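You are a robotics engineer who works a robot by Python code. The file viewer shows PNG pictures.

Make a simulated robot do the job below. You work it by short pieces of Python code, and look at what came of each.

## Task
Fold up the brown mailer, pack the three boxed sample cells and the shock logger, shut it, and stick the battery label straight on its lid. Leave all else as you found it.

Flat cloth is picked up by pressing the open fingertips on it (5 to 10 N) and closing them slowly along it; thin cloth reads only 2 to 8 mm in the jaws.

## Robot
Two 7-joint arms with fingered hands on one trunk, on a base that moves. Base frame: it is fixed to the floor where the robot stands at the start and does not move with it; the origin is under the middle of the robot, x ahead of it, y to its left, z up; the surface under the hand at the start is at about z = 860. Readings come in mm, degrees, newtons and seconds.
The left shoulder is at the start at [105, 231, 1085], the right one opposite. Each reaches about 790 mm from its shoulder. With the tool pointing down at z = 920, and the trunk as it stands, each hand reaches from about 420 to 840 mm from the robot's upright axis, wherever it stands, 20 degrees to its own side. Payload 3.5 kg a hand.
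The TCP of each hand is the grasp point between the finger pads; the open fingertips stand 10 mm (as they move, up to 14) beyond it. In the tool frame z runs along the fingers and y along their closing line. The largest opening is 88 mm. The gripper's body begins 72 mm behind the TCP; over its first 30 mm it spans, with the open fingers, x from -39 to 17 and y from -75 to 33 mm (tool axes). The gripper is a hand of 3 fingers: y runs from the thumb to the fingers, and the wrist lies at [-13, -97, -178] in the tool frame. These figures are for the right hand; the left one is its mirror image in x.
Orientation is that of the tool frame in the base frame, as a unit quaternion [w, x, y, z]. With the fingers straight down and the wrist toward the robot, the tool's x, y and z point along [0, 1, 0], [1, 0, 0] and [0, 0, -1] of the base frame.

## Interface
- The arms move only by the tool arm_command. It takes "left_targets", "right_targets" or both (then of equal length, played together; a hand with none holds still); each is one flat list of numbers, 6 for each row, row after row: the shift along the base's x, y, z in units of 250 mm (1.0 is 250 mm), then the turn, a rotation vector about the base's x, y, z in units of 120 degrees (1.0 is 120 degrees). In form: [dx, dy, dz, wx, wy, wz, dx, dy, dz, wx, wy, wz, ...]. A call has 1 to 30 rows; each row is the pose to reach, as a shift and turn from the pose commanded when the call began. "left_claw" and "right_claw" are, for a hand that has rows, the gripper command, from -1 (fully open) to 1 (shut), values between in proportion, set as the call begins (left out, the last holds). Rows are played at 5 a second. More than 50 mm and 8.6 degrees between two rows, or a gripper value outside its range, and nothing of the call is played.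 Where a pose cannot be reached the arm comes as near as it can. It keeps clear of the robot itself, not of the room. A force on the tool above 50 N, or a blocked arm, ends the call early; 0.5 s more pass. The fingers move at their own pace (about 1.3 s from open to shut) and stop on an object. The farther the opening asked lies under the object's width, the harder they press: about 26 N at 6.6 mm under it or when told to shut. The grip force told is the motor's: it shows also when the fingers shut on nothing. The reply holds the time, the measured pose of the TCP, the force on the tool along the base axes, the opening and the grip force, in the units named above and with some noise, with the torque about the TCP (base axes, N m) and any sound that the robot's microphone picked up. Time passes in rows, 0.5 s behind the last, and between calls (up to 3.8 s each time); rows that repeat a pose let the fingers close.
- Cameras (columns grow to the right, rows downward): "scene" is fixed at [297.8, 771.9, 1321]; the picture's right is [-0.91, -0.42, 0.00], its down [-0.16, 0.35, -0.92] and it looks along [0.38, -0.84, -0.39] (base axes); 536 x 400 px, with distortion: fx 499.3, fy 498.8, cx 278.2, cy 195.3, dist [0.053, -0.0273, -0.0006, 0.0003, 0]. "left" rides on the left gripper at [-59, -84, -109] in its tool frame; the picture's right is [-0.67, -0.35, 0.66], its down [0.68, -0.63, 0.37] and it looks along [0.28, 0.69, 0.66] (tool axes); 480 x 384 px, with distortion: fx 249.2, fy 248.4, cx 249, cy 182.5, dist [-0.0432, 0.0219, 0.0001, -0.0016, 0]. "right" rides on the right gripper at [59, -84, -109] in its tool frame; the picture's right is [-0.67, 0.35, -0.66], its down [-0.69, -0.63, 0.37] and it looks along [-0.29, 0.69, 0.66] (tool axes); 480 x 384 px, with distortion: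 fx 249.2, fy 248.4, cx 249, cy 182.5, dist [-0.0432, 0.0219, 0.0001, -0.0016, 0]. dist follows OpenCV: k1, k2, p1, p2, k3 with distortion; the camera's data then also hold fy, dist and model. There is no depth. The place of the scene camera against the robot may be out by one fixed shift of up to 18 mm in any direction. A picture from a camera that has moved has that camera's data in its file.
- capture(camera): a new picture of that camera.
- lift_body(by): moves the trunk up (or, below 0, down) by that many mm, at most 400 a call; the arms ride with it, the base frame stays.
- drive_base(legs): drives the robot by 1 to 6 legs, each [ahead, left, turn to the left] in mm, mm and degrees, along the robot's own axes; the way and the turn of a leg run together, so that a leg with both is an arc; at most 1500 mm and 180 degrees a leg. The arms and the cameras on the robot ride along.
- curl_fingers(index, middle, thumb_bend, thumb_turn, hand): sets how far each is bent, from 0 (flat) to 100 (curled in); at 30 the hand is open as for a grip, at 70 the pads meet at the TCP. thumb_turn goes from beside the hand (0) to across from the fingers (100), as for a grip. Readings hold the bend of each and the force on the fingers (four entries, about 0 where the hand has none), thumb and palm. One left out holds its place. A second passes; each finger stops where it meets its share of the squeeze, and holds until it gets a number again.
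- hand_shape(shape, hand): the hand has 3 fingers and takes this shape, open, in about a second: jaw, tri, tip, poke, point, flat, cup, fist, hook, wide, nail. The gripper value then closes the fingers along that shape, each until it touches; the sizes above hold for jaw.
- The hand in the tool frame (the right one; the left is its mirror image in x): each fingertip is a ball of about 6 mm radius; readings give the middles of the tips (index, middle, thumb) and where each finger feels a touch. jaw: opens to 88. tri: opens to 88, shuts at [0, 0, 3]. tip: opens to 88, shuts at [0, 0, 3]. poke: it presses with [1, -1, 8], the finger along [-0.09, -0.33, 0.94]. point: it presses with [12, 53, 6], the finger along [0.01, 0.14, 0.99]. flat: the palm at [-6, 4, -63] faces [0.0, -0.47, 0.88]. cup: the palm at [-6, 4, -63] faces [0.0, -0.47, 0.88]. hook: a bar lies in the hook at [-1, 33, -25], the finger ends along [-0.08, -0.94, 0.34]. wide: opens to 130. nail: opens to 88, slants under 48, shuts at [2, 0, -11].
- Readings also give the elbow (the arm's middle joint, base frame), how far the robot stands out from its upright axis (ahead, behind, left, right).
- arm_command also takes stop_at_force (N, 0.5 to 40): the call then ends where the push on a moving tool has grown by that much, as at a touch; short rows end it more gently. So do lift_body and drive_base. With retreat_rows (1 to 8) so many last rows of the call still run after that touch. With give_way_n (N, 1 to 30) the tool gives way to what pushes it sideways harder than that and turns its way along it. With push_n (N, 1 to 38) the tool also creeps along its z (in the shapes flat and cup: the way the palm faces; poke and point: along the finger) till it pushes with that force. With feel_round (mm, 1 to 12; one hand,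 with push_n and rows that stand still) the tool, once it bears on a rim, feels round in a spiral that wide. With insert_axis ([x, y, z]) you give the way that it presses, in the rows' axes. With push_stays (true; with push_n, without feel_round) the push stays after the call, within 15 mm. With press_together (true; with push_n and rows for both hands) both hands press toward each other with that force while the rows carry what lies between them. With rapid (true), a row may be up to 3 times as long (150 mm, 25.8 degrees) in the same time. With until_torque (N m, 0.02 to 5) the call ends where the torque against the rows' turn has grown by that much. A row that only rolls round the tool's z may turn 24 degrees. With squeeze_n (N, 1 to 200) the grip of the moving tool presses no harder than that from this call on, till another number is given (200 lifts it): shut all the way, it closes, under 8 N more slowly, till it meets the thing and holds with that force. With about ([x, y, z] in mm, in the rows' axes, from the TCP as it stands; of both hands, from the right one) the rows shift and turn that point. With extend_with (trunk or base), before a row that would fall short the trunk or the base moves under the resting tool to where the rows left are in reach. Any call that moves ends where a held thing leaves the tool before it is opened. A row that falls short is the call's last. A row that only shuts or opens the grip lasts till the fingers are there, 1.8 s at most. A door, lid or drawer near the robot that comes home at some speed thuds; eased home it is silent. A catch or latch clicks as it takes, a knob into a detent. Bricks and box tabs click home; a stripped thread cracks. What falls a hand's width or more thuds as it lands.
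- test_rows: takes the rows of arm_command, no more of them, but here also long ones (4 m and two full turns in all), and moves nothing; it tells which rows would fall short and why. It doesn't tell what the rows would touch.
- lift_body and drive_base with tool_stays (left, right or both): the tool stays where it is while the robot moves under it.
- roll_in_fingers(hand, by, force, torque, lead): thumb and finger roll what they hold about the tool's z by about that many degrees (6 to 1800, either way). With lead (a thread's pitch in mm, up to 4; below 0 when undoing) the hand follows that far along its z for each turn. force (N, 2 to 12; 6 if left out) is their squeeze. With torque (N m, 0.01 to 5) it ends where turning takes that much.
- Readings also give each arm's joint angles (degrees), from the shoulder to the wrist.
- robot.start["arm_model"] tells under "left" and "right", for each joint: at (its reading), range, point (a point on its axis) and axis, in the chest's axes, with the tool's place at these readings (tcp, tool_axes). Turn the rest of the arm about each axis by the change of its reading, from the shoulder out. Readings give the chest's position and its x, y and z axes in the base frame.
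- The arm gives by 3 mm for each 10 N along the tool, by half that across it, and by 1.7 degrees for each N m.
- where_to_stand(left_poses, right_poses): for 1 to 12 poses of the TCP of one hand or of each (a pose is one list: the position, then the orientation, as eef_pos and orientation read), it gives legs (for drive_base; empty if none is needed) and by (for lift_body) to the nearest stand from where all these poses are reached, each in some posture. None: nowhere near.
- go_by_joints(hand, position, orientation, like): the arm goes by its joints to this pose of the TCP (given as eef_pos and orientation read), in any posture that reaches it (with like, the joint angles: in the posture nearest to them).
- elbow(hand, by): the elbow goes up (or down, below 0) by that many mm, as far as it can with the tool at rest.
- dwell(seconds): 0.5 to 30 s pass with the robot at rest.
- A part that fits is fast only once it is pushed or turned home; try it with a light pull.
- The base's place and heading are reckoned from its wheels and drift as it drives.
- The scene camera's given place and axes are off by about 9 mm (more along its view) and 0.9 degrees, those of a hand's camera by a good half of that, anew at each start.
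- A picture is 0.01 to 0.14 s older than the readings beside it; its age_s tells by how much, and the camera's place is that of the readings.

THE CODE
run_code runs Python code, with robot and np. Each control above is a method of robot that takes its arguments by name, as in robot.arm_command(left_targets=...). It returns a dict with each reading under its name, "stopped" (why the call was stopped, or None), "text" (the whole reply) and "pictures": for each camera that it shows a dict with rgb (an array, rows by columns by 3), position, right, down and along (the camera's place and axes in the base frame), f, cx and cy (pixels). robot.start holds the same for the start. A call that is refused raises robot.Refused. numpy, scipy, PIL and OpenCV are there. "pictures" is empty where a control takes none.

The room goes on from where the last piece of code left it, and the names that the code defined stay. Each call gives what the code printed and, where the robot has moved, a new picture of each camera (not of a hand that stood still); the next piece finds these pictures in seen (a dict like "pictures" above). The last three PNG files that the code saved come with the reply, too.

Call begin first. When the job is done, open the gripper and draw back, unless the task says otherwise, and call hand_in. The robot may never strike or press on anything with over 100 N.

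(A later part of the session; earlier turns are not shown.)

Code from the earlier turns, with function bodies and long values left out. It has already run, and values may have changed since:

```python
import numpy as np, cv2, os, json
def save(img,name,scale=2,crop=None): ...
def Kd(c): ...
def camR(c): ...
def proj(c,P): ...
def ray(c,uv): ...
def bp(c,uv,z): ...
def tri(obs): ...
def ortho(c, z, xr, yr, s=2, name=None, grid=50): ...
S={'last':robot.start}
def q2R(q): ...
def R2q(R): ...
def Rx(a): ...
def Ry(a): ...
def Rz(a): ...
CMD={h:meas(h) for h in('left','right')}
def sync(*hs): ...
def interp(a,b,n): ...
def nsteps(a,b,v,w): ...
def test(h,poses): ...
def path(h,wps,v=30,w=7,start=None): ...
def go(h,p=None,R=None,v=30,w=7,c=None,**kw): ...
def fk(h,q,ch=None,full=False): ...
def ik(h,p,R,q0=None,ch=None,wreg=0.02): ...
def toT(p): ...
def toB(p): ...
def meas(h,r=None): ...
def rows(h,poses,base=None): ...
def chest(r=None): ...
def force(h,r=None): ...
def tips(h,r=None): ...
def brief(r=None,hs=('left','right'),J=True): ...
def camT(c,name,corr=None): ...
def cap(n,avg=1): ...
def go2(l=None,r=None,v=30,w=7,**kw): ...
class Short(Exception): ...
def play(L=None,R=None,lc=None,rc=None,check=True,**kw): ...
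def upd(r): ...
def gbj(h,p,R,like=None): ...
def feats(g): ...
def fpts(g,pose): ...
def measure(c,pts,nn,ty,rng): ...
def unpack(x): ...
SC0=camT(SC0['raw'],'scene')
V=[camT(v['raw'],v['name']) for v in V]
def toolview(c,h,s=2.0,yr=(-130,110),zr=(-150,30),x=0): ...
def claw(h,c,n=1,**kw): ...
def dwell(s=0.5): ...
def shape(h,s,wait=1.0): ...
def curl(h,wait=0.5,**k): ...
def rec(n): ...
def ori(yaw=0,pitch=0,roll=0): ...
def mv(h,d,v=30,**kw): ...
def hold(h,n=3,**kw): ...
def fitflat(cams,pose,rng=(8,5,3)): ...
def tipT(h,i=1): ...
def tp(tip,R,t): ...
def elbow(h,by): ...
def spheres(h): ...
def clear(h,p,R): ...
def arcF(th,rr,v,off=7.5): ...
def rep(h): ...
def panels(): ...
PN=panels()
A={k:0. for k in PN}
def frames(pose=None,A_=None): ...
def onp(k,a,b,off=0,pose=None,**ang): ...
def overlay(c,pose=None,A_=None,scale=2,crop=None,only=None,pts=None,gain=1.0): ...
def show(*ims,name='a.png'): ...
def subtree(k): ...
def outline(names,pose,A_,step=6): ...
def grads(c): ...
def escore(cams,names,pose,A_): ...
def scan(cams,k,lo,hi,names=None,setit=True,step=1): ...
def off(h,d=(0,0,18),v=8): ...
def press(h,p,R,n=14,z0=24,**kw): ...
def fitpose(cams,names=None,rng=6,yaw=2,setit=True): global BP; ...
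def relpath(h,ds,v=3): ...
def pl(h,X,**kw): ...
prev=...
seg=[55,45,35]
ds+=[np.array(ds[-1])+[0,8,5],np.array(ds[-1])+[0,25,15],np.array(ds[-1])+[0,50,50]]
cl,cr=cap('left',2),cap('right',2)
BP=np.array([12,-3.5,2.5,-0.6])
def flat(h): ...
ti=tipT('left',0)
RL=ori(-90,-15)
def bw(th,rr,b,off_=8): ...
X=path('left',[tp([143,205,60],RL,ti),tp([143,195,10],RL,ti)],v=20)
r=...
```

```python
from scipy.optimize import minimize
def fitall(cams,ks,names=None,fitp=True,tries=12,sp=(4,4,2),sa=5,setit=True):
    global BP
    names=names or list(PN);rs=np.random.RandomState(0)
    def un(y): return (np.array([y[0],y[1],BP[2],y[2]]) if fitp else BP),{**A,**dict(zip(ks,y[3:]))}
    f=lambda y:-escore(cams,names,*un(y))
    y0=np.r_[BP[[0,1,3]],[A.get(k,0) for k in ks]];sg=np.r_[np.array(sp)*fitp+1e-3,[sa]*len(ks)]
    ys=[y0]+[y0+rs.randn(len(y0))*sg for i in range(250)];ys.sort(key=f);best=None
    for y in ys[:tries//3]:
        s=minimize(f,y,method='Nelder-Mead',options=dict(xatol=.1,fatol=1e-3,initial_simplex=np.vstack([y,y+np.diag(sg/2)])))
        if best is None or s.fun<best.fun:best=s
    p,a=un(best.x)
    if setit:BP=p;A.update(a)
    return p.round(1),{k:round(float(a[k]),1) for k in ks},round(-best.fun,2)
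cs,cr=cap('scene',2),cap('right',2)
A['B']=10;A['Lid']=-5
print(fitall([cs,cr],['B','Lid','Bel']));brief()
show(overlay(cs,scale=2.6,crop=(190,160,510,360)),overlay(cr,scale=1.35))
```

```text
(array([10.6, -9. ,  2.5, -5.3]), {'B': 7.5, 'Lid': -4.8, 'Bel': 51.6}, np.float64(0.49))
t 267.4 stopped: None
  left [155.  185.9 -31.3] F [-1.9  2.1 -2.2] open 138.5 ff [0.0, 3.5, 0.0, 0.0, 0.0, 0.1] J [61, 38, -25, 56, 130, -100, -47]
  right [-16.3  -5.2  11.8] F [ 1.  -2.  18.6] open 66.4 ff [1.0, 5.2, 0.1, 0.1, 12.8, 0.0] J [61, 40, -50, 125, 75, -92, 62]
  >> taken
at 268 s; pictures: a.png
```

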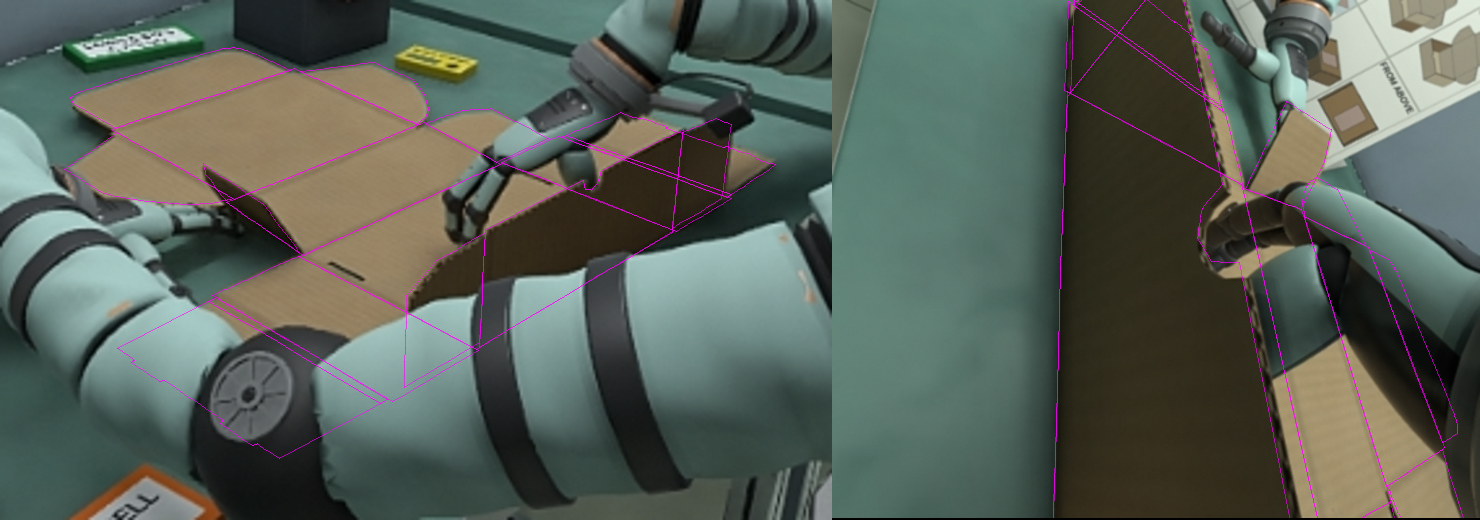

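```python
def inb(p,k='base'):
    R,t=frames()[k];return (np.array(p)-t)@R
tm=tipT('left',1);pm=inb(tips('left')[1],'B');print(pm,inb(tips('left')[0],'B'))
sync('left');B0=A['B'];p0=onp('B',*pm)
for seq in([14,22,30],[38,46],[54,62]):
    X=path('left',[tp(onp('B',*pm,B=a),RL,tm) for a in seq],v=4)
    r=pl('left',X,stop_at_force=6);rep('left')
    cs,cr=cap('scene'),cap('right');A['B']=seq[-1]-2
    print(fitall([cs,cr],['B','Lid','Bel'],sp=(2,2,1),tries=6))
    if r['stopped'] or A['B']<seq[-1]-12:break
brief(None,('right',))
show(overlay(cs,scale=2.2,crop=(170,60,510,360)),overlay(cr,scale=1.35))
```

```text
[142.96147779 125.86469076  -1.90601152] [122.4654309  133.14651937   2.63568796]
left tips [[138.4, 116.0, 31.5], [158.6, 106.0, 31.7], [57.9, 244.8, 53.9]] F [-0.3  1.2 -0.8] ff [0.0, 1.3, 0.0, 0.0, 0.0, 0.0]
(array([ 10. , -14.3,   2.5,  -5.2]), {'B': 43.8, 'Lid': -33.2, 'Bel': 46.7}, np.float64(0.4))
left tips [[126.3, 110.7, 48.5], [137.9, 102.5, 44.1], [45.6, 240.6, 69.8]] F [0.2 0.4 0.2] ff [0.0, 0.8, 0.0, 0.0, 0.1, 0.0]
(array([ 10.5, -10.4,   2.5,  -5.1]), {'B': 42.1, 'Lid': -33.4, 'Bel': 53.6}, np.float64(0.42))
left tips [[111.9, 113.9, 60.0], [128.4, 102.7, 65.8], [32.2, 244.8, 81.6]] F [0.2 0.8 0. ] ff [0.1, 0.6, 0.1, 0.1, 0.0, 0.1]
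(array([  8.5, -12. ,   2.5,  -5.5]), {'B': 44.0, 'Lid': -33.6, 'Bel': 58.7}, np.float64(0.44))
t 278.1 stopped: None
  right [-16.6  -5.2  12. ] F [-0.6 -1.8 19.4] open 66.6 ff [0.0, 6.3, 0.0, 0.1, 12.9, 0.0] J [61, 40, -50, 124, 75, -92, 61]
  >> taken
at 278 s; pictures: scene, left, a.png
```

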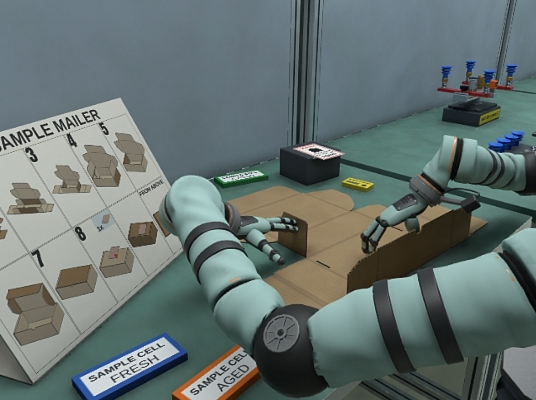

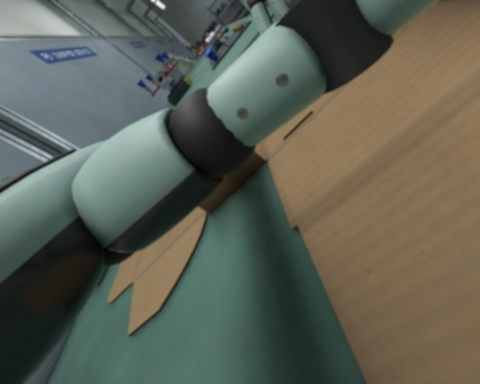

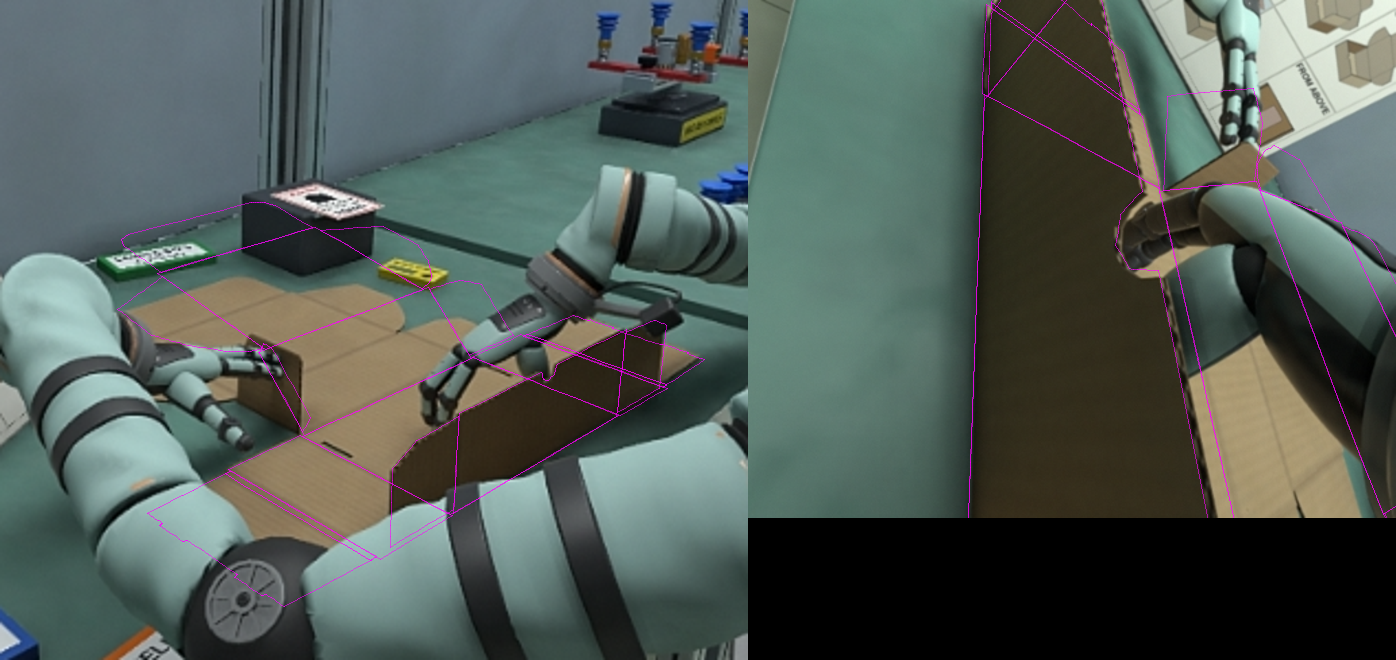

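```python
r=pl('left',relpath('left',[(0,45,0),(-20,70,50)],15))
go('left',[60,230,130],ori(-60,0));shape('left','jaw',1.5)
A.update(B=0,Lid=0,Bel=55);BP=np.array([10.6,-9,2.5,-5.3])
cl,cr,cs=cap('left',2),cap('right',2),cap('scene',2)
print(fitflat([cl],BP,(5,3)),fitflat([cs],BP,(5,3)),scan([cl],'Bel',30,100));brief()
show(overlay(cl,scale=1.6),overlay(cs,scale=2.2,crop=(170,120,510,360)))
```

```text
(array([ 10.85, -10.32,   2.5 ,  -5.16]), 57, 0.49) (array([ 10.48, -10.55,   2.5 ,  -5.05]), 24, 0.34) ('Bel', 66.0, 0.58, 0.25)
t 283.9 stopped: None
  left [ 61.4 229.4 128.1] F [ 0.6 -0.5  0. ] open 80.5 ff [0.0, 0.0, 0.0, 0.1, 0.0, 0.0] J [59, 71, -26, 108, 122, -88, 12]
  right [-16.5  -4.9  12. ] F [-0.5 -0.3 19.5] open 66.7 ff [0.0, 6.4, 0.1, 0.1, 12.8, 0.1] J [61, 40, -50, 124, 75, -92, 61]
  >> taken
at 284 s; pictures: scene, left, a.png
```

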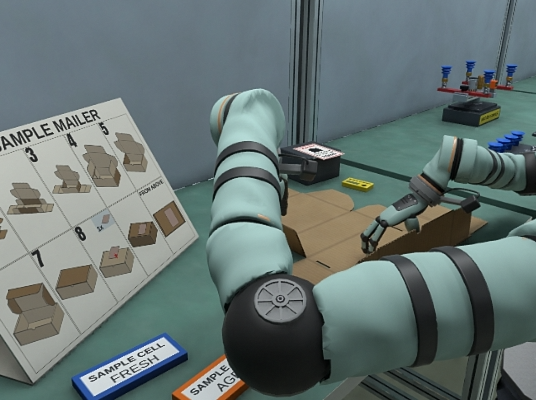

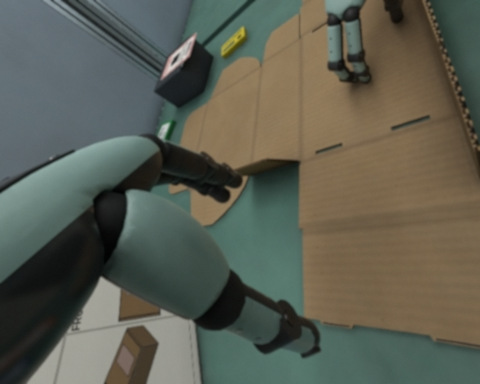

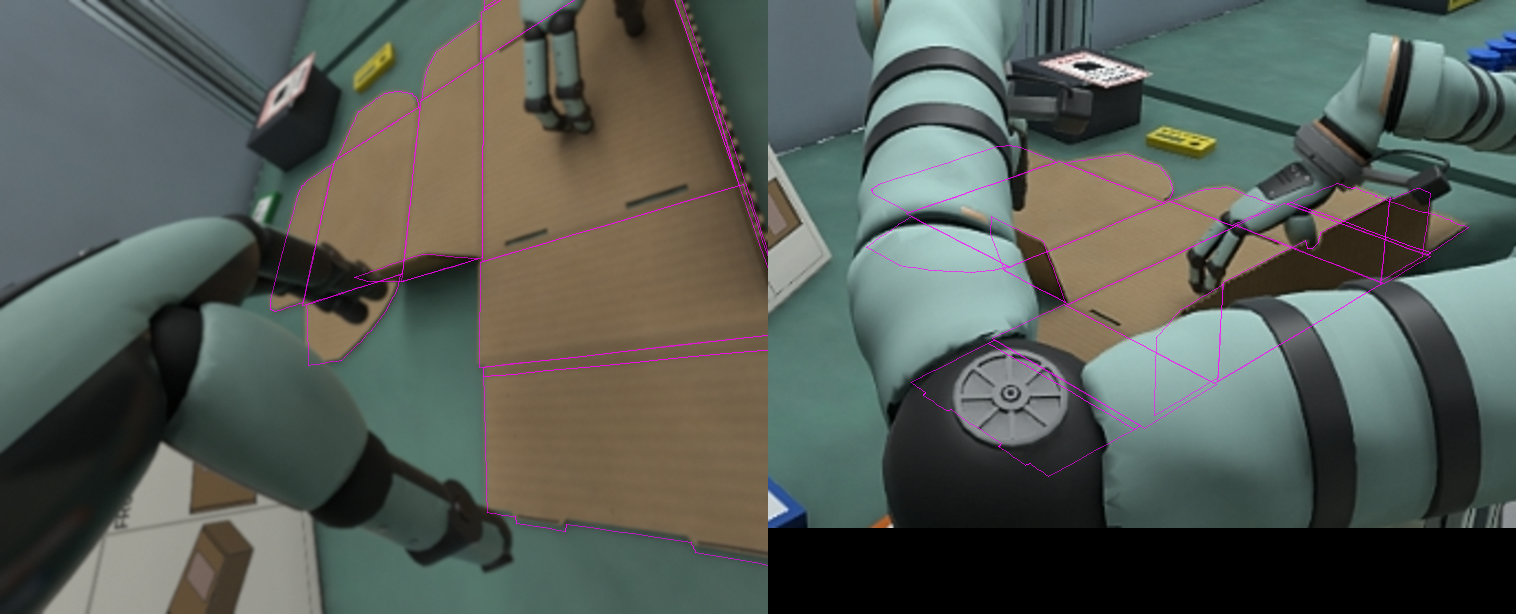

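```python
BP=np.array([10.7,-10.2,2.5,-5.1])
def boxR(): return Rz(BP[3])
def eargrip(th,lean): return onp('Bel',121,170,0,B=th,Bel=90),boxR()@Ry(-lean)@ori(-90,0)
p,R=eargrip(0,-15);print(p,R[:,2])
X=path('left',[(p-R[:,2]*50,R)]);pl('left',X)
r=pl('left',path('left',[(p,R)],v=8),stop_at_force=4);brief(r,('left',))
cl=cap('left');show(overlay(cl,scale=1.6,pts=[p]))
```

```text
[141.43492362  93.48890849  56.1       ] [-0.2577944   0.02300754 -0.96592583]
t 291.3 stopped: None
  left [141.8  94.5  55.5] F [-0.8  0.1  0.2] open 80.5 ff [0.0, 0.0, 0.1, 0.1, 0.0, 0.1] J [84, 30, -42, 45, 141, -117, -19]
at 291 s; pictures: scene, left, a.png
```

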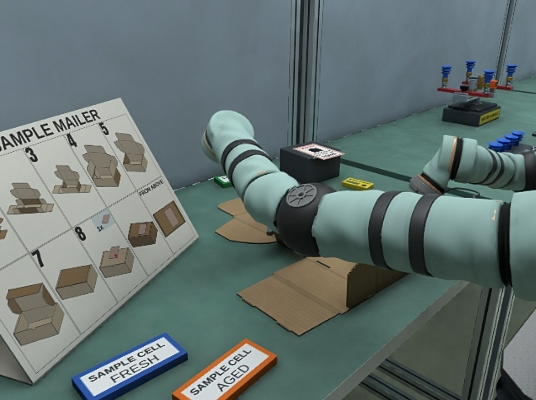

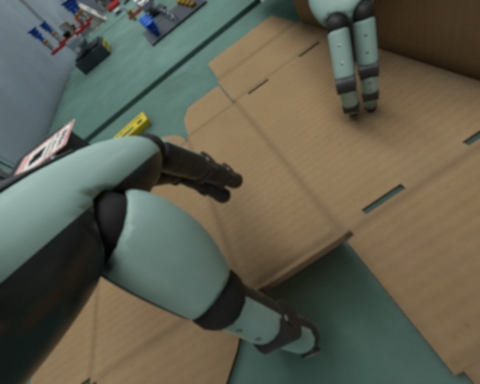

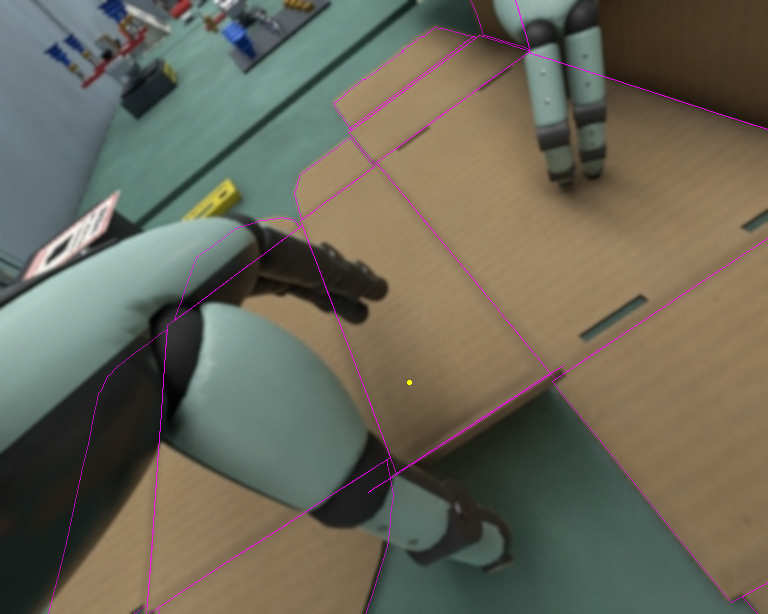

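```python
r=claw('left',1,10,squeeze_n=16);rep('left');brief(r,('left',))
def earpath(ths): return path('left',[eargrip(t,-15+t*0.65) for t in ths],v=5,w=3)
r=pl('left',earpath([8,16,24,32,40,48]),stop_at_force=10);rep('left');rep('right')
cl=cap('left');A.update(B=48,Bel=90,Lid=-8);show(overlay(cl,scale=1.6))
```

```text
left tips [[136.7, 97.0, 55.2], [150.8, 94.0, 52.7], [142.6, 107.1, 54.3]] F [ 0.4 -0.2  0.4] ff [10.8, 3.2, 0.0, 0.0, 13.9, 0.0]
t 299.0 stopped: None
  left [142.   94.9  56. ] F [ 0.4 -0.4  0.6] open 0.0 ff [10.8, 3.1, 0.1, 0.0, 14.0, 0.0] J [84, 30, -42, 45, 141, -118, -19]
left tips [[82.0, 101.0, 70.4], [95.4, 99.1, 74.8], [88.7, 111.0, 72.0]] F [5.1 0.4 4. ] ff [10.0, 3.4, 0.1, 0.0, 14.1, 0.0]
right tips [[0.5, 28.2, 7.6], [11.6, 19.5, 8.5], [-46.4, -37.2, 7.8]] F [-2.8 -0.4 19.4] ff [3.5, 2.3, 0.0, 0.1, 13.6, 0.1]
at 303 s; pictures: scene, left, a.png
```

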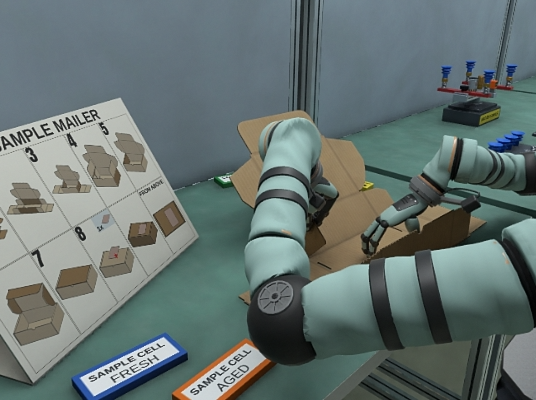

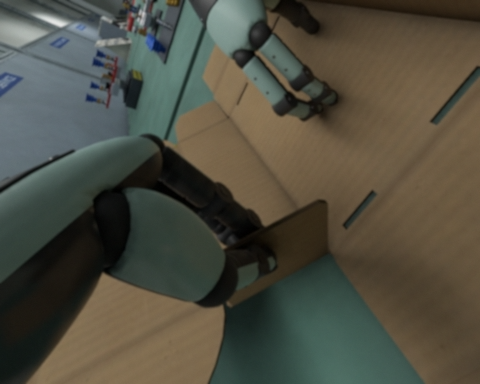

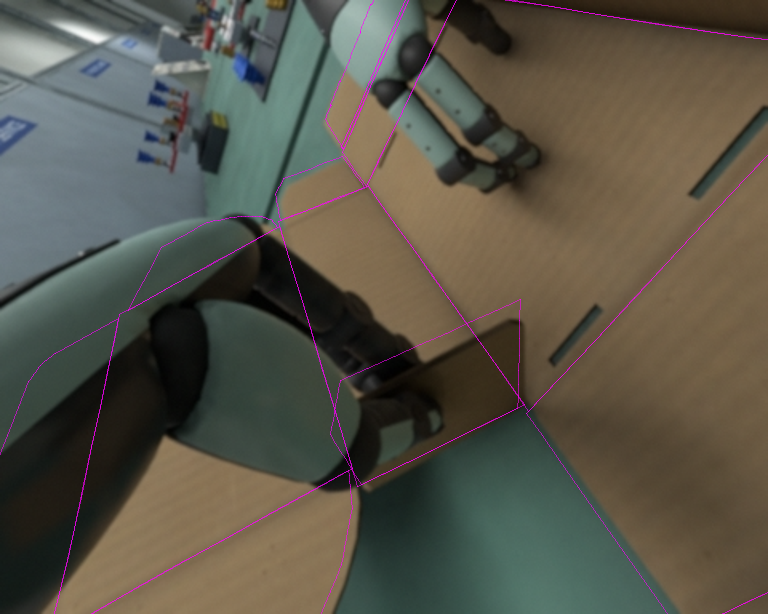

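```python
r=pl('left',earpath([56,64,72,80,88]),stop_at_force=10);rep('left');rep('right')
c1=cap('left');c1s=cap('scene')
if not r['stopped']:
    r=pl('left',earpath([80,70,60,50,42]),stop_at_force=10);rep('left')
    claw('left',-0.6,8);p,R=CMD['left'];go('left',p-R[:,2]*45+[-25,15,0],R,v=10)
    go('left',[20,220,150],ori(-55,0))
cl,cs=cap('left',2),cap('scene',2)
show(overlay(c1,A_={**A,'B':88,'Bel':83},scale=1.4),overlay(cl,A_={**A,'B':35,'Bel':66},scale=1.4))
```

```text
left tips [[40.6, 105.7, 45.1], [50.6, 103.1, 55.9], [45.2, 113.9, 49.4]] F [-0.9  0.8  7.5] ff [9.8, 5.2, 0.1, 0.0, 15.0, 0.0]
right tips [[1.7, 27.6, 7.4], [11.3, 18.9, 9.2], [-46.8, -37.2, 7.9]] F [-1.8 -1.1 20.8] ff [3.7, 2.4, 0.0, 0.0, 14.8, 0.0]
left tips [[88.3, 100.8, 69.0], [102.3, 97.9, 73.1], [93.3, 109.0, 70.8]] F [0.2 0.3 1.2] ff [10.8, 2.5, 0.0, 0.1, 13.8, 0.0]
at 317 s; pictures: scene, left, a.png
```

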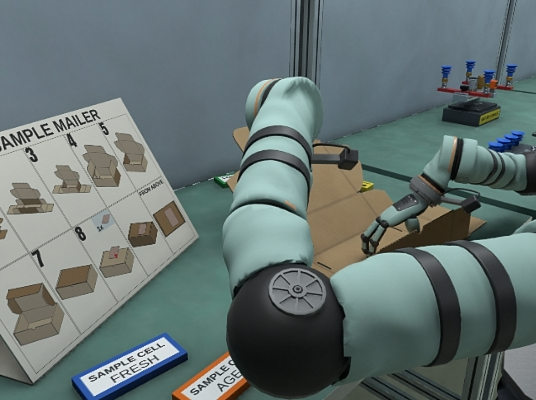

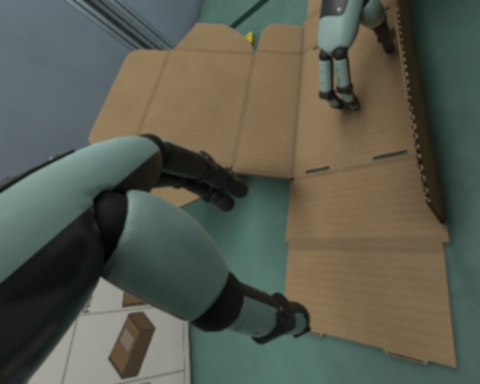

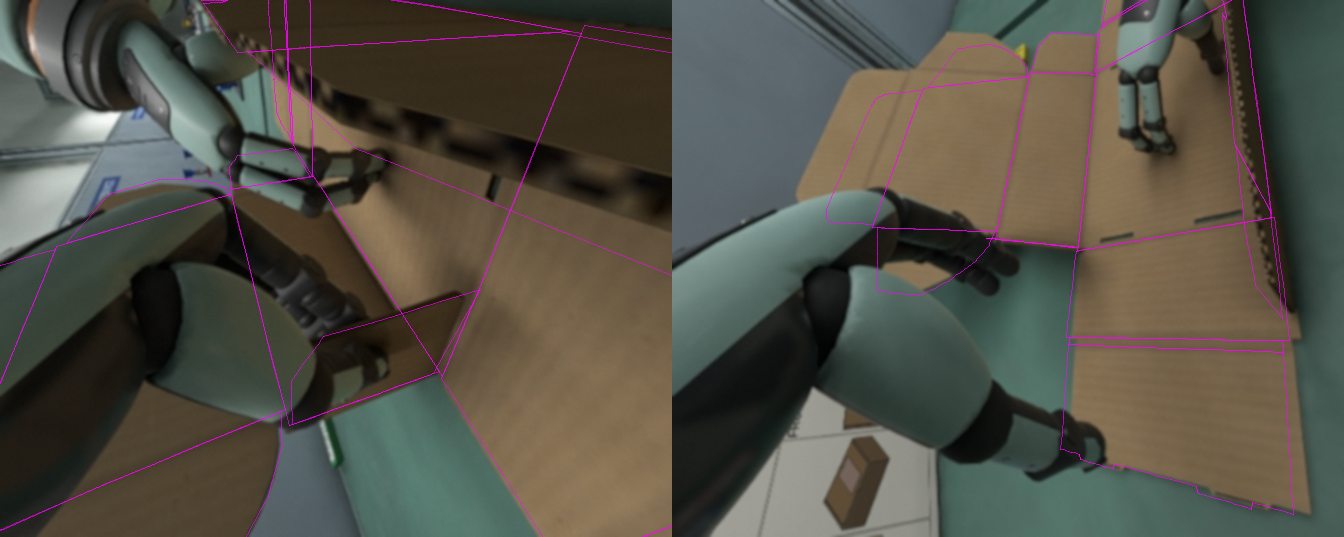

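```python
A.update(B=38,Lid=-3,Bel=66)
print(fitall([cl],['B','Lid'],names=['base','B','Lid','T','Dr','Ber','Sl','Pl','Il'],sp=(3,3,1.5),sa=3))
show(overlay(cl,scale=1.5))
go('left',[0,260,170],ori(-55,0))
flat('left')
for b,t in[(15,0),(30,0),(45,0),(60,0),(75,0),(100,0),(60,25),(30,25)]:
    r=curl('left',thumb_bend=b,thumb_turn=t,wait=0.7);print(b,t,r['left_fingertips'][2],r['left_bend'])
```

```text
(array([ 7.6, -7.3,  2.5, -4.5]), {'B': 35.0, 'Lid': 4.5}, np.float64(0.29))
[[-10.2, 80.2, -20.8], [9.1, 88.4, -15.9], [-90.2, -38.9, -75.2]] [1.0, 1.0, 1.0, 0.0]
15 0 [-91.6, -34.2, -73.5] [1.0, 1.0, 17.0, 1.0]
30 0 [-90.5, -24.6, -66.9] [1.0, 1.0, 29.0, 1.0]
45 0 [-87.2, -8.0, -67.1] [1.0, 1.0, 38.0, 8.0]
60 0 [-82.7, 4.4, -62.9] [1.0, 1.0, 39.0, 7.0]
75 0 [-80.7, 11.7, -54.6] [1.0, 1.0, 34.0, 5.0]
100 0 [-48.2, 33.3, -43.2] [1.0, 1.0, 100.0, 26.0]
60 25 [-69.2, -7.3, -32.5] [1.0, 1.0, 38.0, 25.0]
30 25 [-81.4, -36.7, -39.3] [1.0, 1.0, 35.0, 24.0]
at 339 s; pictures: scene, left, a.png
```

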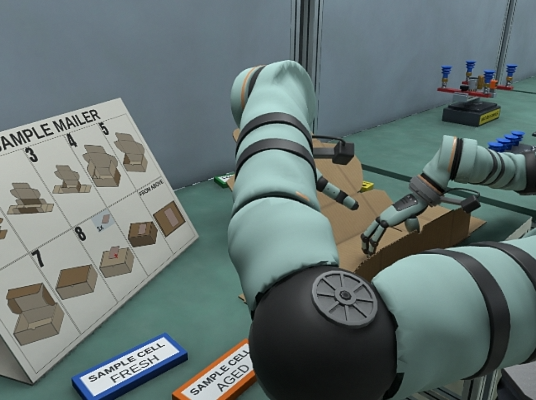

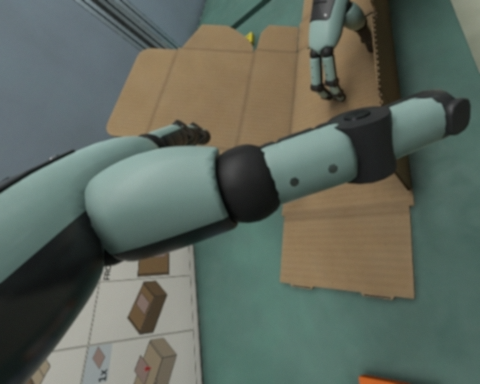

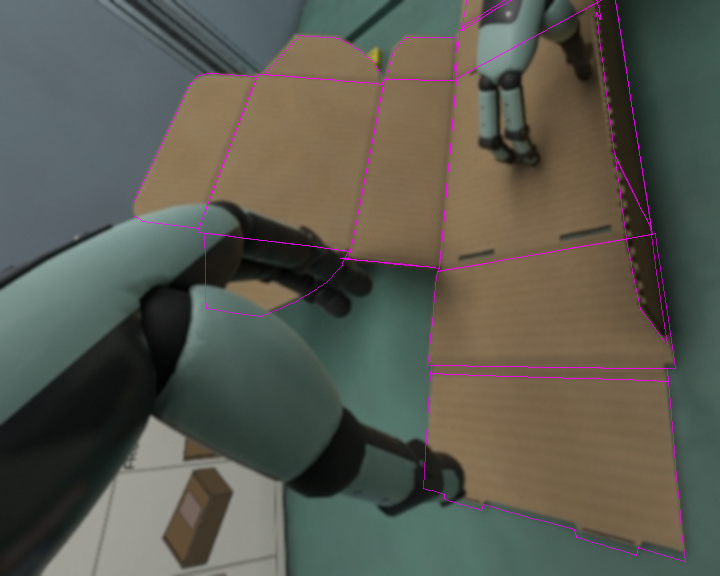

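```python
shape('left','jaw',1.5);tm=tipT('left',1);print(S['last']['left_fingertips'])
RL=boxR()@ori(-85,0)
def ep(ph,B=None,off_=8.5): return onp('Bel',76.4+36,114.9+56,off_,Bel=ph,B=A['B'] if B is None else B)
p0=ep(80);print(p0,ep(66),ep(0,28))
pl('left',path('left',[tp(p0+[-10,0,60],RL,tm)]))
r=pl('left',path('left',[tp(p0,RL,tm)],v=8),stop_at_force=3)
if not r['stopped']:
    r=pl('left',path('left',[tp(ep(ph,B),RL,tm) for ph,B in[(66,35),(55,34),(45,32),(35,30),(25,28),(15,27),(5,27),(-2,26)]],v=5),stop_at_force=4);rep('left')
c1=cap('left')
pl('left',relpath('left',[(-10,0,20),(-25,15,60)],8));go('left',[10,230,130],ori(-65,0))
cl=cap('left',2);print(scan([cl],'Bel',5,66))
show(overlay(c1,A_={**A,'B':27,'Bel':0},scale=1.4),overlay(cl,scale=1.4))
```

```text
[[-4.8, 45.8, 2.9], [8.2, 49.4, 3.0], [0.2, -49.5, 1.8]]
[ 89.89290458 102.79522026  68.03397284] [ 92.11594684 116.32095293  66.38773132] [124.86883724 154.85198984  25.4060308 ]
left tips [[114.6, 157.3, 23.0], [128.2, 153.9, 22.9], [118.8, 252.7, 23.1]] F [-0.2  0.2  1.2] ff [0.1, 1.1, 0.1, 0.0, 0.1, 0.0]
('Bel', 7.0, 0.36, 0.27)
at 355 s; pictures: scene, left, a.png
```

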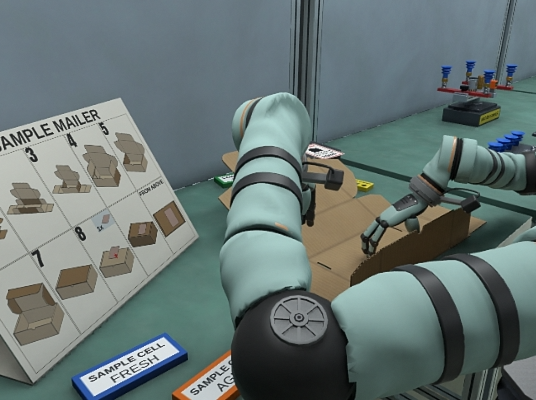

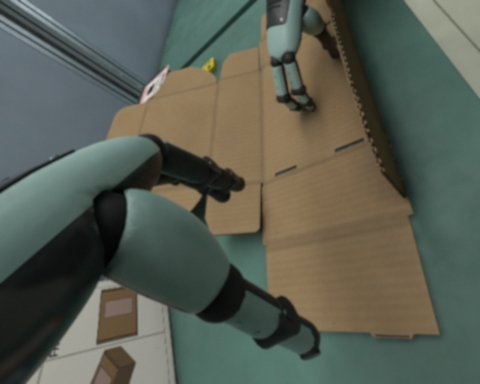

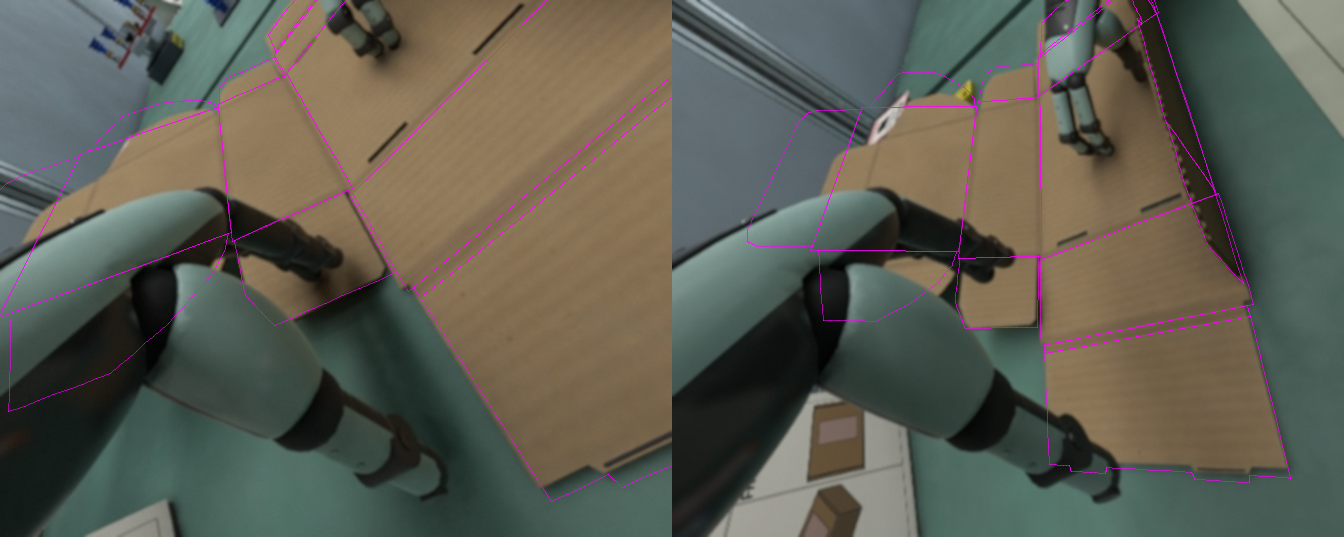

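```python
tr_=tri([(V[8],(141,100)),(V[10],(133,49)),(SC0,(120.3,97.5))]);br_=tri([(V[8],(245,158)),(V[10],(263,128)),(SC0,(198.3,236.5))]);bl_=bp(SC0,[(33,384)],0)[0]
print(tr_,br_,bl_)
CP=br_[0];ce1=(bl_-CP);CL1=np.linalg.norm(ce1);ce1/=CL1;ce2=tr_[0]-CP;ce2-=ce1*(ce2@ce1);CL2=np.linalg.norm(ce2);ce2/=CL2
def dcard(q):
    d=q-CP;return np.linalg.norm(d-ce1*np.clip(d@ce1,0,CL1)-ce2*np.clip(d@ce2,0,CL2))
def clr(h,X):
    return 'table',np.min([clear(h,*x) for x in X],0).tolist(),'card',round(min(dcard(p+R@c)-rad for p,R in X for c,rad in spheres(h)))
A.update(B=30,Lid=-4,Bel=8)
print(fitall([cl],['B','Lid','Bel'],names=['base','B','Lid','T','Dr','Ber','Bel','Sl','Pl','Il'],sp=(2,2,1),sa=3))
ti=np.array([-10.3,81.5,-21.])
for yw in(-85,-90,-95):
    RL=boxR()@ori(yw,-22)
    X=[tp(onp('base',76.4+62,205,45),RL,ti),tp(onp('base',76.4+62,103,19),RL,ti)]
    print(yw,clr('left',X),ik('left',*X[0]),ik('left',*X[1])[1])
```

```text
(array([435.59483868, 240.70451717, 262.90579211]), [array([ 1.6, -0.2]), array([-2.4, -0.3]), array([-0.3,  0.5])]) (array([300.53006778, 183.43558278,   4.64345859]), [array([0.4, 0.5]), array([-0.3, -0.5]), array([-0.2, -0.3])]) [145.36700288 569.62126619   0.        ]
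(array([  7.5, -13.1,   2.5,  -4.5]), {'B': 23.7, 'Lid': 1.4, 'Bel': 5.3}, np.float64(0.29))
-85 ('table', [20, 36, 18, 34, 44, 22, 24, 31, 32], 'card', 29) (array([  67.26044612,   37.98194825,  -16.55860706,   34.2983612 ,
        139.10627275, -115.23102957,  -52.81003471]), np.float64(0.06741737663012647)) 0.0357594322410662
-90 ('table', [20, 36, 18, 34, 44, 22, 24, 31, 32], 'card', 14) (array([  79.03857108,   34.70647692,  -28.99201897,   11.50556159,
        149.0813066 , -121.63321934,  -63.46318192]), np.float64(3.5804291629556246)) 0.06160304114040309
-95 ('table', [20, 36, 18, 34, 44, 22, 24, 31, 32], 'card', 0) (array([  80.43737195,   34.8765346 ,  -39.19411445,   11.18199828,
        157.79246553, -122.41001294,  -65.99733457]), np.float64(15.616557126846063)) 2.025037827848922
at 355 s; pictures: none, as the robot has not moved
```

```python
cs=cap('scene',2);cr=cap('right',2)
print(fitflat([cl],BP,(5,3)),fitflat([cs],BP,(5,3)))
BP=np.array([8,-11,2.5,-4.5]);print(scan([cl,cs],'B',15,40,names=['B','Ber','Lid','Dr','T']),scan([cl,cs],'Lid',-12,12))
show(overlay(cl,scale=1.4),overlay(cr,scale=1.4))
go('left',[50,290,100],ori(-80,-10));flat('left');ti=tipT('left',0)
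RL=boxR()@ori(-82,-21)
X=path('left',[tp(onp('base',76.4+50,215,50),RL,ti),tp(onp('base',76.4+56,185,16),RL,ti)],v=20);print(clr('left',X));pl('left',X)
r=pl('left',path('left',[tp(onp('base',76.4+60,100,14),RL,ti)],v=6),stop_at_force=3);rep('left')
```

```text
(array([10.25, -9.88,  2.5 , -3.82]), 33, 0.32) (array([ 8.69, -8.98,  2.5 , -3.96]), 19, 0.35)
('B', 24.0, 0.58, 0.37) ('Lid', 1.0, 0.61, 0.4)
[[-10.2, 82.1, -22.2], [9.2, 89.8, -15.9], [-89.8, -38.5, -76.5]] [0.0, 0.0, 0.0, 1.0]
('table', [19, 35, 16, 33, 43, 20, 22, 28, 29], 'card', 37)
left tips [[152.5, 77.4, 17.8], [173.3, 69.8, 12.6], [65.9, 205.2, 22.2]] F [-0.3  0.6 -0.1] ff [0.0, 0.0, 0.1, 0.1, 0.1, 0.0]
at 367 s; pictures: scene, left, a.png
```

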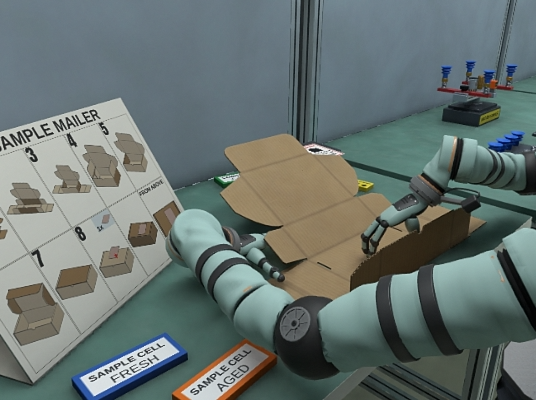

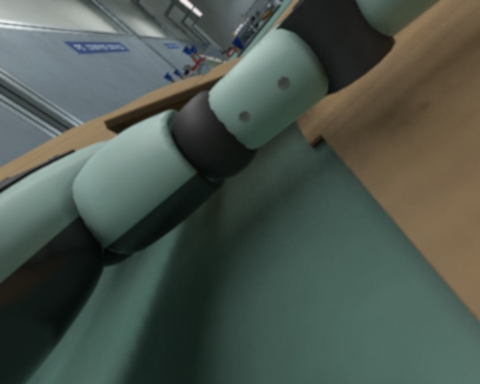

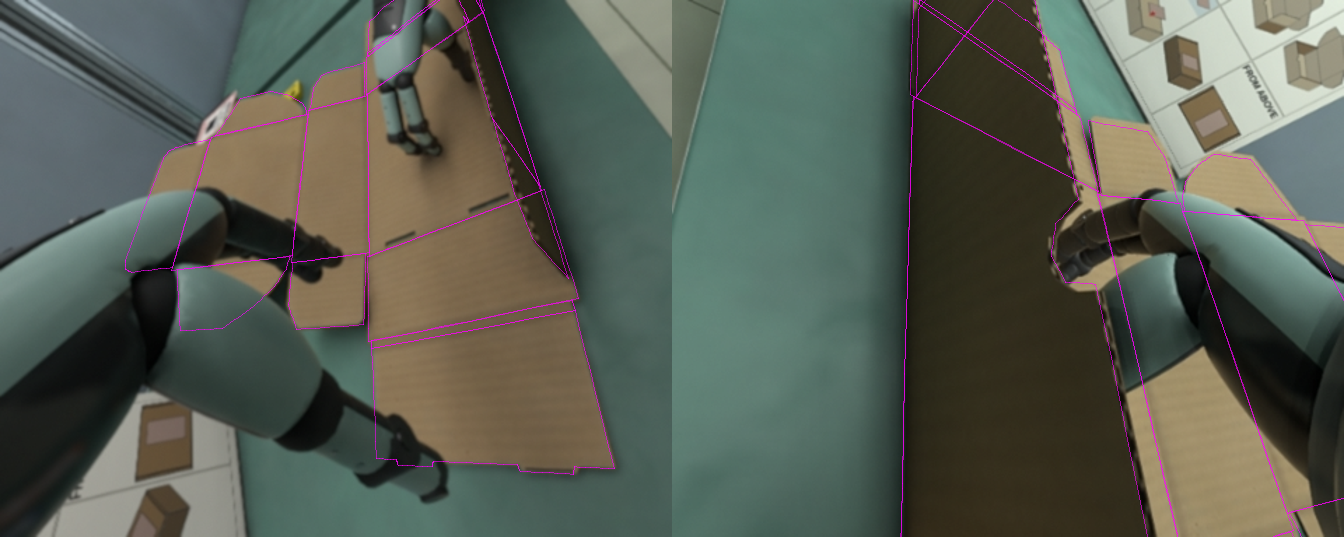

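```python
BP=np.array([9,-9.5,2.5,-4.0])
def bwp(th):
    yw=np.interp(th,[20,40,75],[-82,-86,-100]);pt=np.interp(th,[20,90,135],[-21,-21,-15])
    return tp(bw(th,60,98),boxR()@ori(yw,pt),ti)
X=path('left',[bwp(t) for t in(25,32,40,48,56,64,72,80,90)],v=5,w=2);print(clr('left',X))
r=pl('left',X,stop_at_force=8);rep('left');rep('right');print(inb(tips('left')[0]))
cs,cr=cap('scene',2),cap('right',2);A.update(B=86,Lid=0,Bel=8)
print(scan([cs,cr],'B',70,100))
show(overlay(cs,scale=1.7,crop=(130,0,536,380)),overlay(cr,scale=1.4))
```

```text
('table', [21, 37, 18, 35, 45, 22, 24, 30, 31], 'card', 64)
left tips [[99.6, 79.8, 65.3], [119.5, 67.3, 56.2], [56.0, 227.8, 67.4]] F [ 3.2 -1.8 -0.9] ff [3.4, 0.1, 0.0, 0.0, 0.0, 0.0]
right tips [[0.9, 26.5, 8.1], [11.4, 18.7, 8.8], [-45.9, -36.5, 8.4]] F [-1.6 -0.8 20. ] ff [2.5, 2.8, 0.0, 0.0, 15.0, 0.1]
[89.42399121 98.51211458 59.66243535]
('B', 83.0, 0.46, 0.28)
at 373 s; pictures: scene, left, a.png
```

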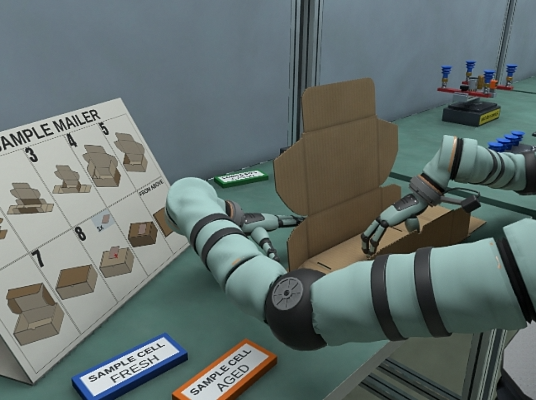

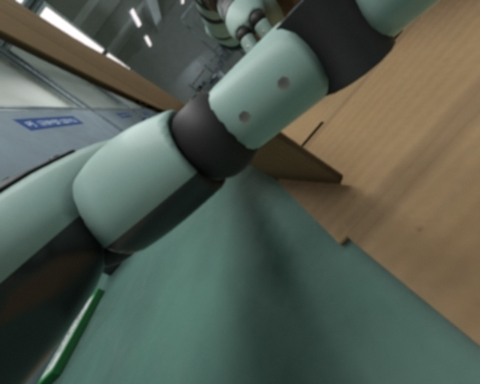

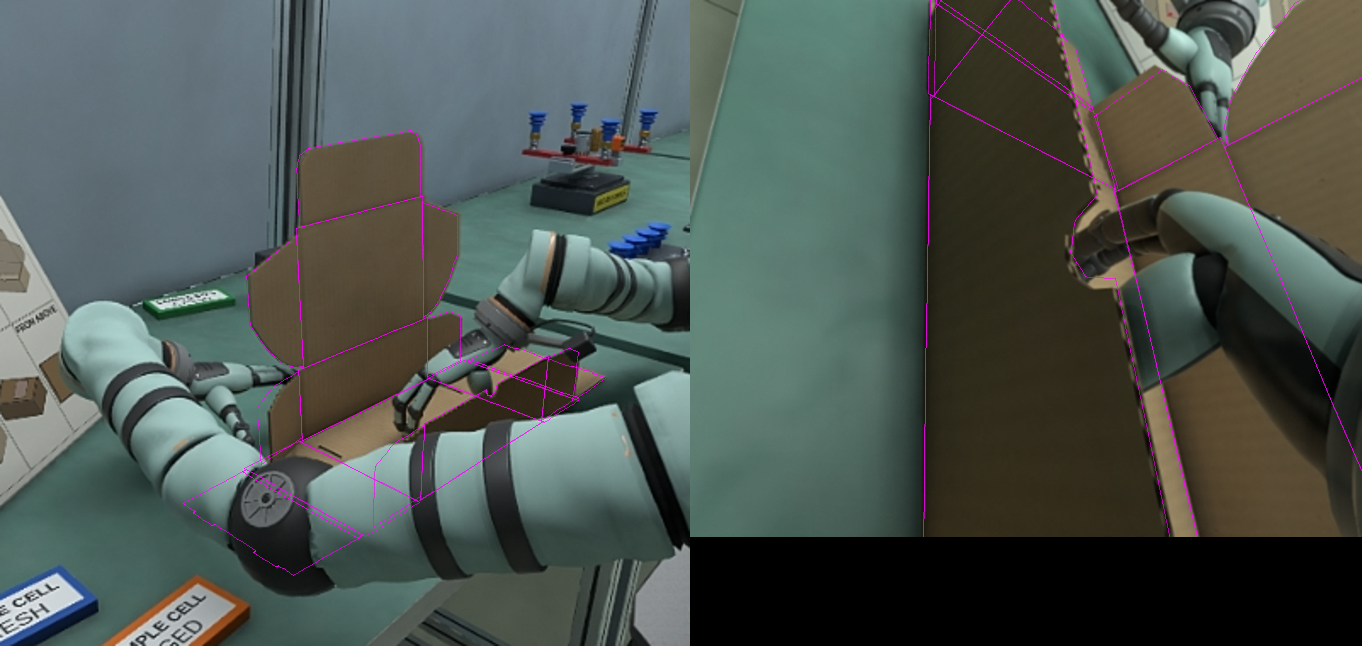

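```python
r=pl('left',path('left',[bwp(96)],v=4),stop_at_force=8)
cl=cap('left');cs=cap('scene',2);print(scan([cs],'B',80,100),scan([cs,cl],'Bel',0,40))
i1=overlay(cs,scale=4,crop=(200,170,370,300))
r=shape('left','flat',1.5);rep('left');print(inb(tips('left')).round(1),r['left_bend'])
cs=cap('scene',2);print(scan([cs],'B',80,100),scan([cs],'Bel',-15,40))
show(i1,overlay(cs,scale=4,crop=(200,170,370,300)))
```

```text
('B', 93.0, 0.36, 0.17) ('Bel', 17.0, 0.72, 0.32)
left tips [[95.5, 83.8, 62.1], [112.8, 68.3, 59.0], [79.2, 126.0, 66.3]] F [2.  0.3 0.7] ff [2.3, 0.0, 0.0, 0.0, 0.4, 0.0]
[[ 79.8  99.1  61.1]
 [ 98.1  84.8  58. ]
 [ 60.6 140.   65.3]] [1.0, 0.0, 32.0, 0.0]
('B', 92.0, 0.38, 0.18) ('Bel', -15.0, 0.45, 0.19)
at 377 s; pictures: scene, left, a.png
```

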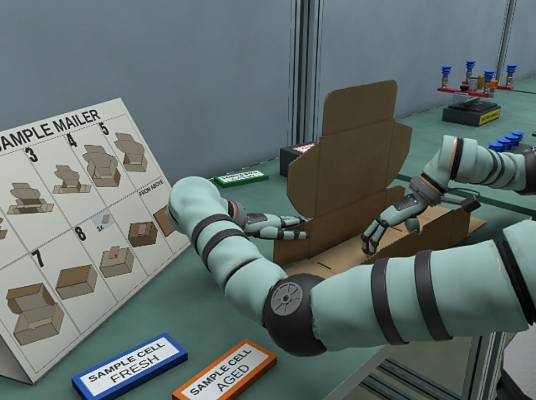

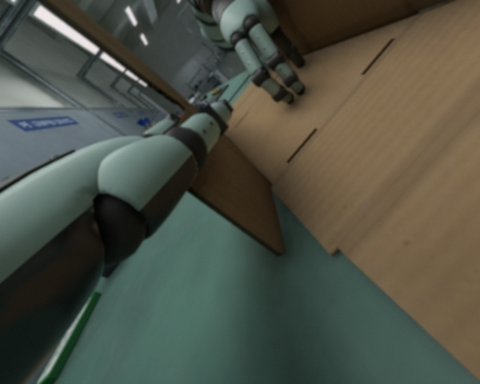

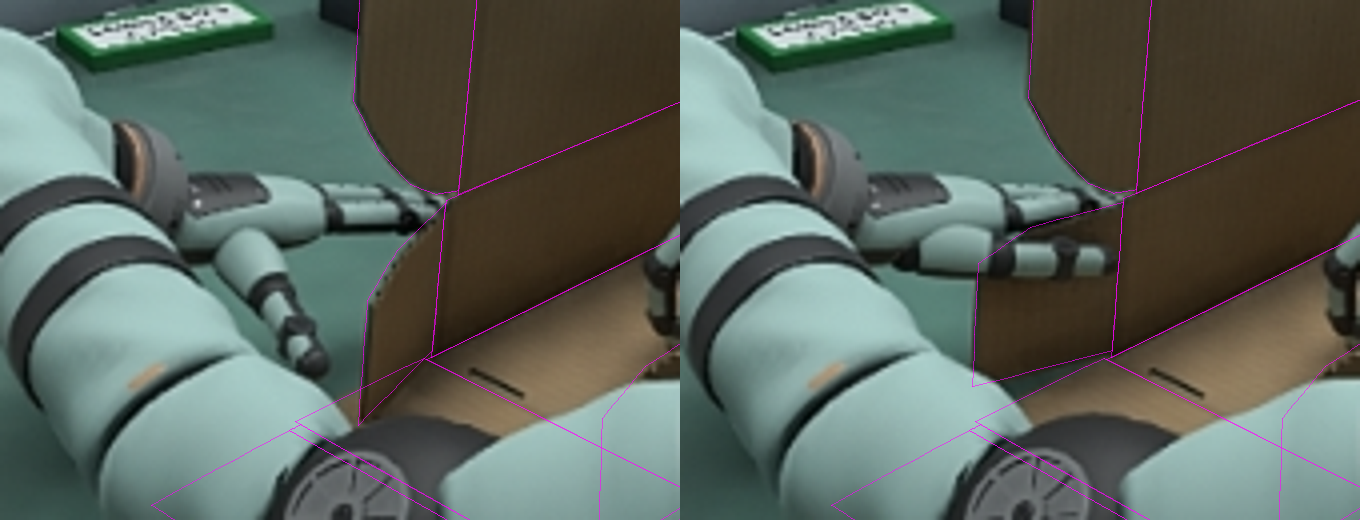

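```python
curl('left',thumb_bend=0,thumb_turn=0,wait=0);curl('left',thumb_bend=0,thumb_turn=0,wait=0.5)
cs=cap('scene',2);print(scan([cs],'Bel',-25,25))
if A['Bel']<6:
    r=pl('left',path('left',[bwp(t) for t in(102,110,118,124)],v=4,w=2),stop_at_force=7);rep('left');rep('right');print(inb(tips('left')).round(1))
    cs,cl=cap('scene',2),cap('left');A.update(B=119,Lid=-8)
    print(fitall([cs],['B','Lid'],names=['B','Lid','T','Dr','Dl','Bel'],fitp=False,sa=6))
show(overlay(cs,scale=2,crop=(130,0,536,380)))
```

```text
('Bel', -4.0, 0.46, 0.26)
left tips [[70.5, 85.7, 57.3], [83.9, 71.5, 52.3], [20.9, 230.9, 72.5]] F [3.4 0.2 0.8] ff [3.0, 0.0, 0.0, 0.1, 0.0, 0.0]
right tips [[1.0, 26.7, 8.0], [11.5, 18.8, 8.8], [-45.8, -36.3, 8.4]] F [-2.  -1.  20.1] ff [2.2, 2.8, 0.0, 0.1, 15.0, 0.0]
[[ 54.7  99.2  56.3]
 [ 69.1  86.   51.3]
 [ -4.9 240.6  71.5]]
(array([ 9. , -9.5,  2.5, -4. ]), {'B': 116.1, 'Lid': -0.2}, np.float64(0.37))
at 383 s; pictures: scene, left, a.png
```

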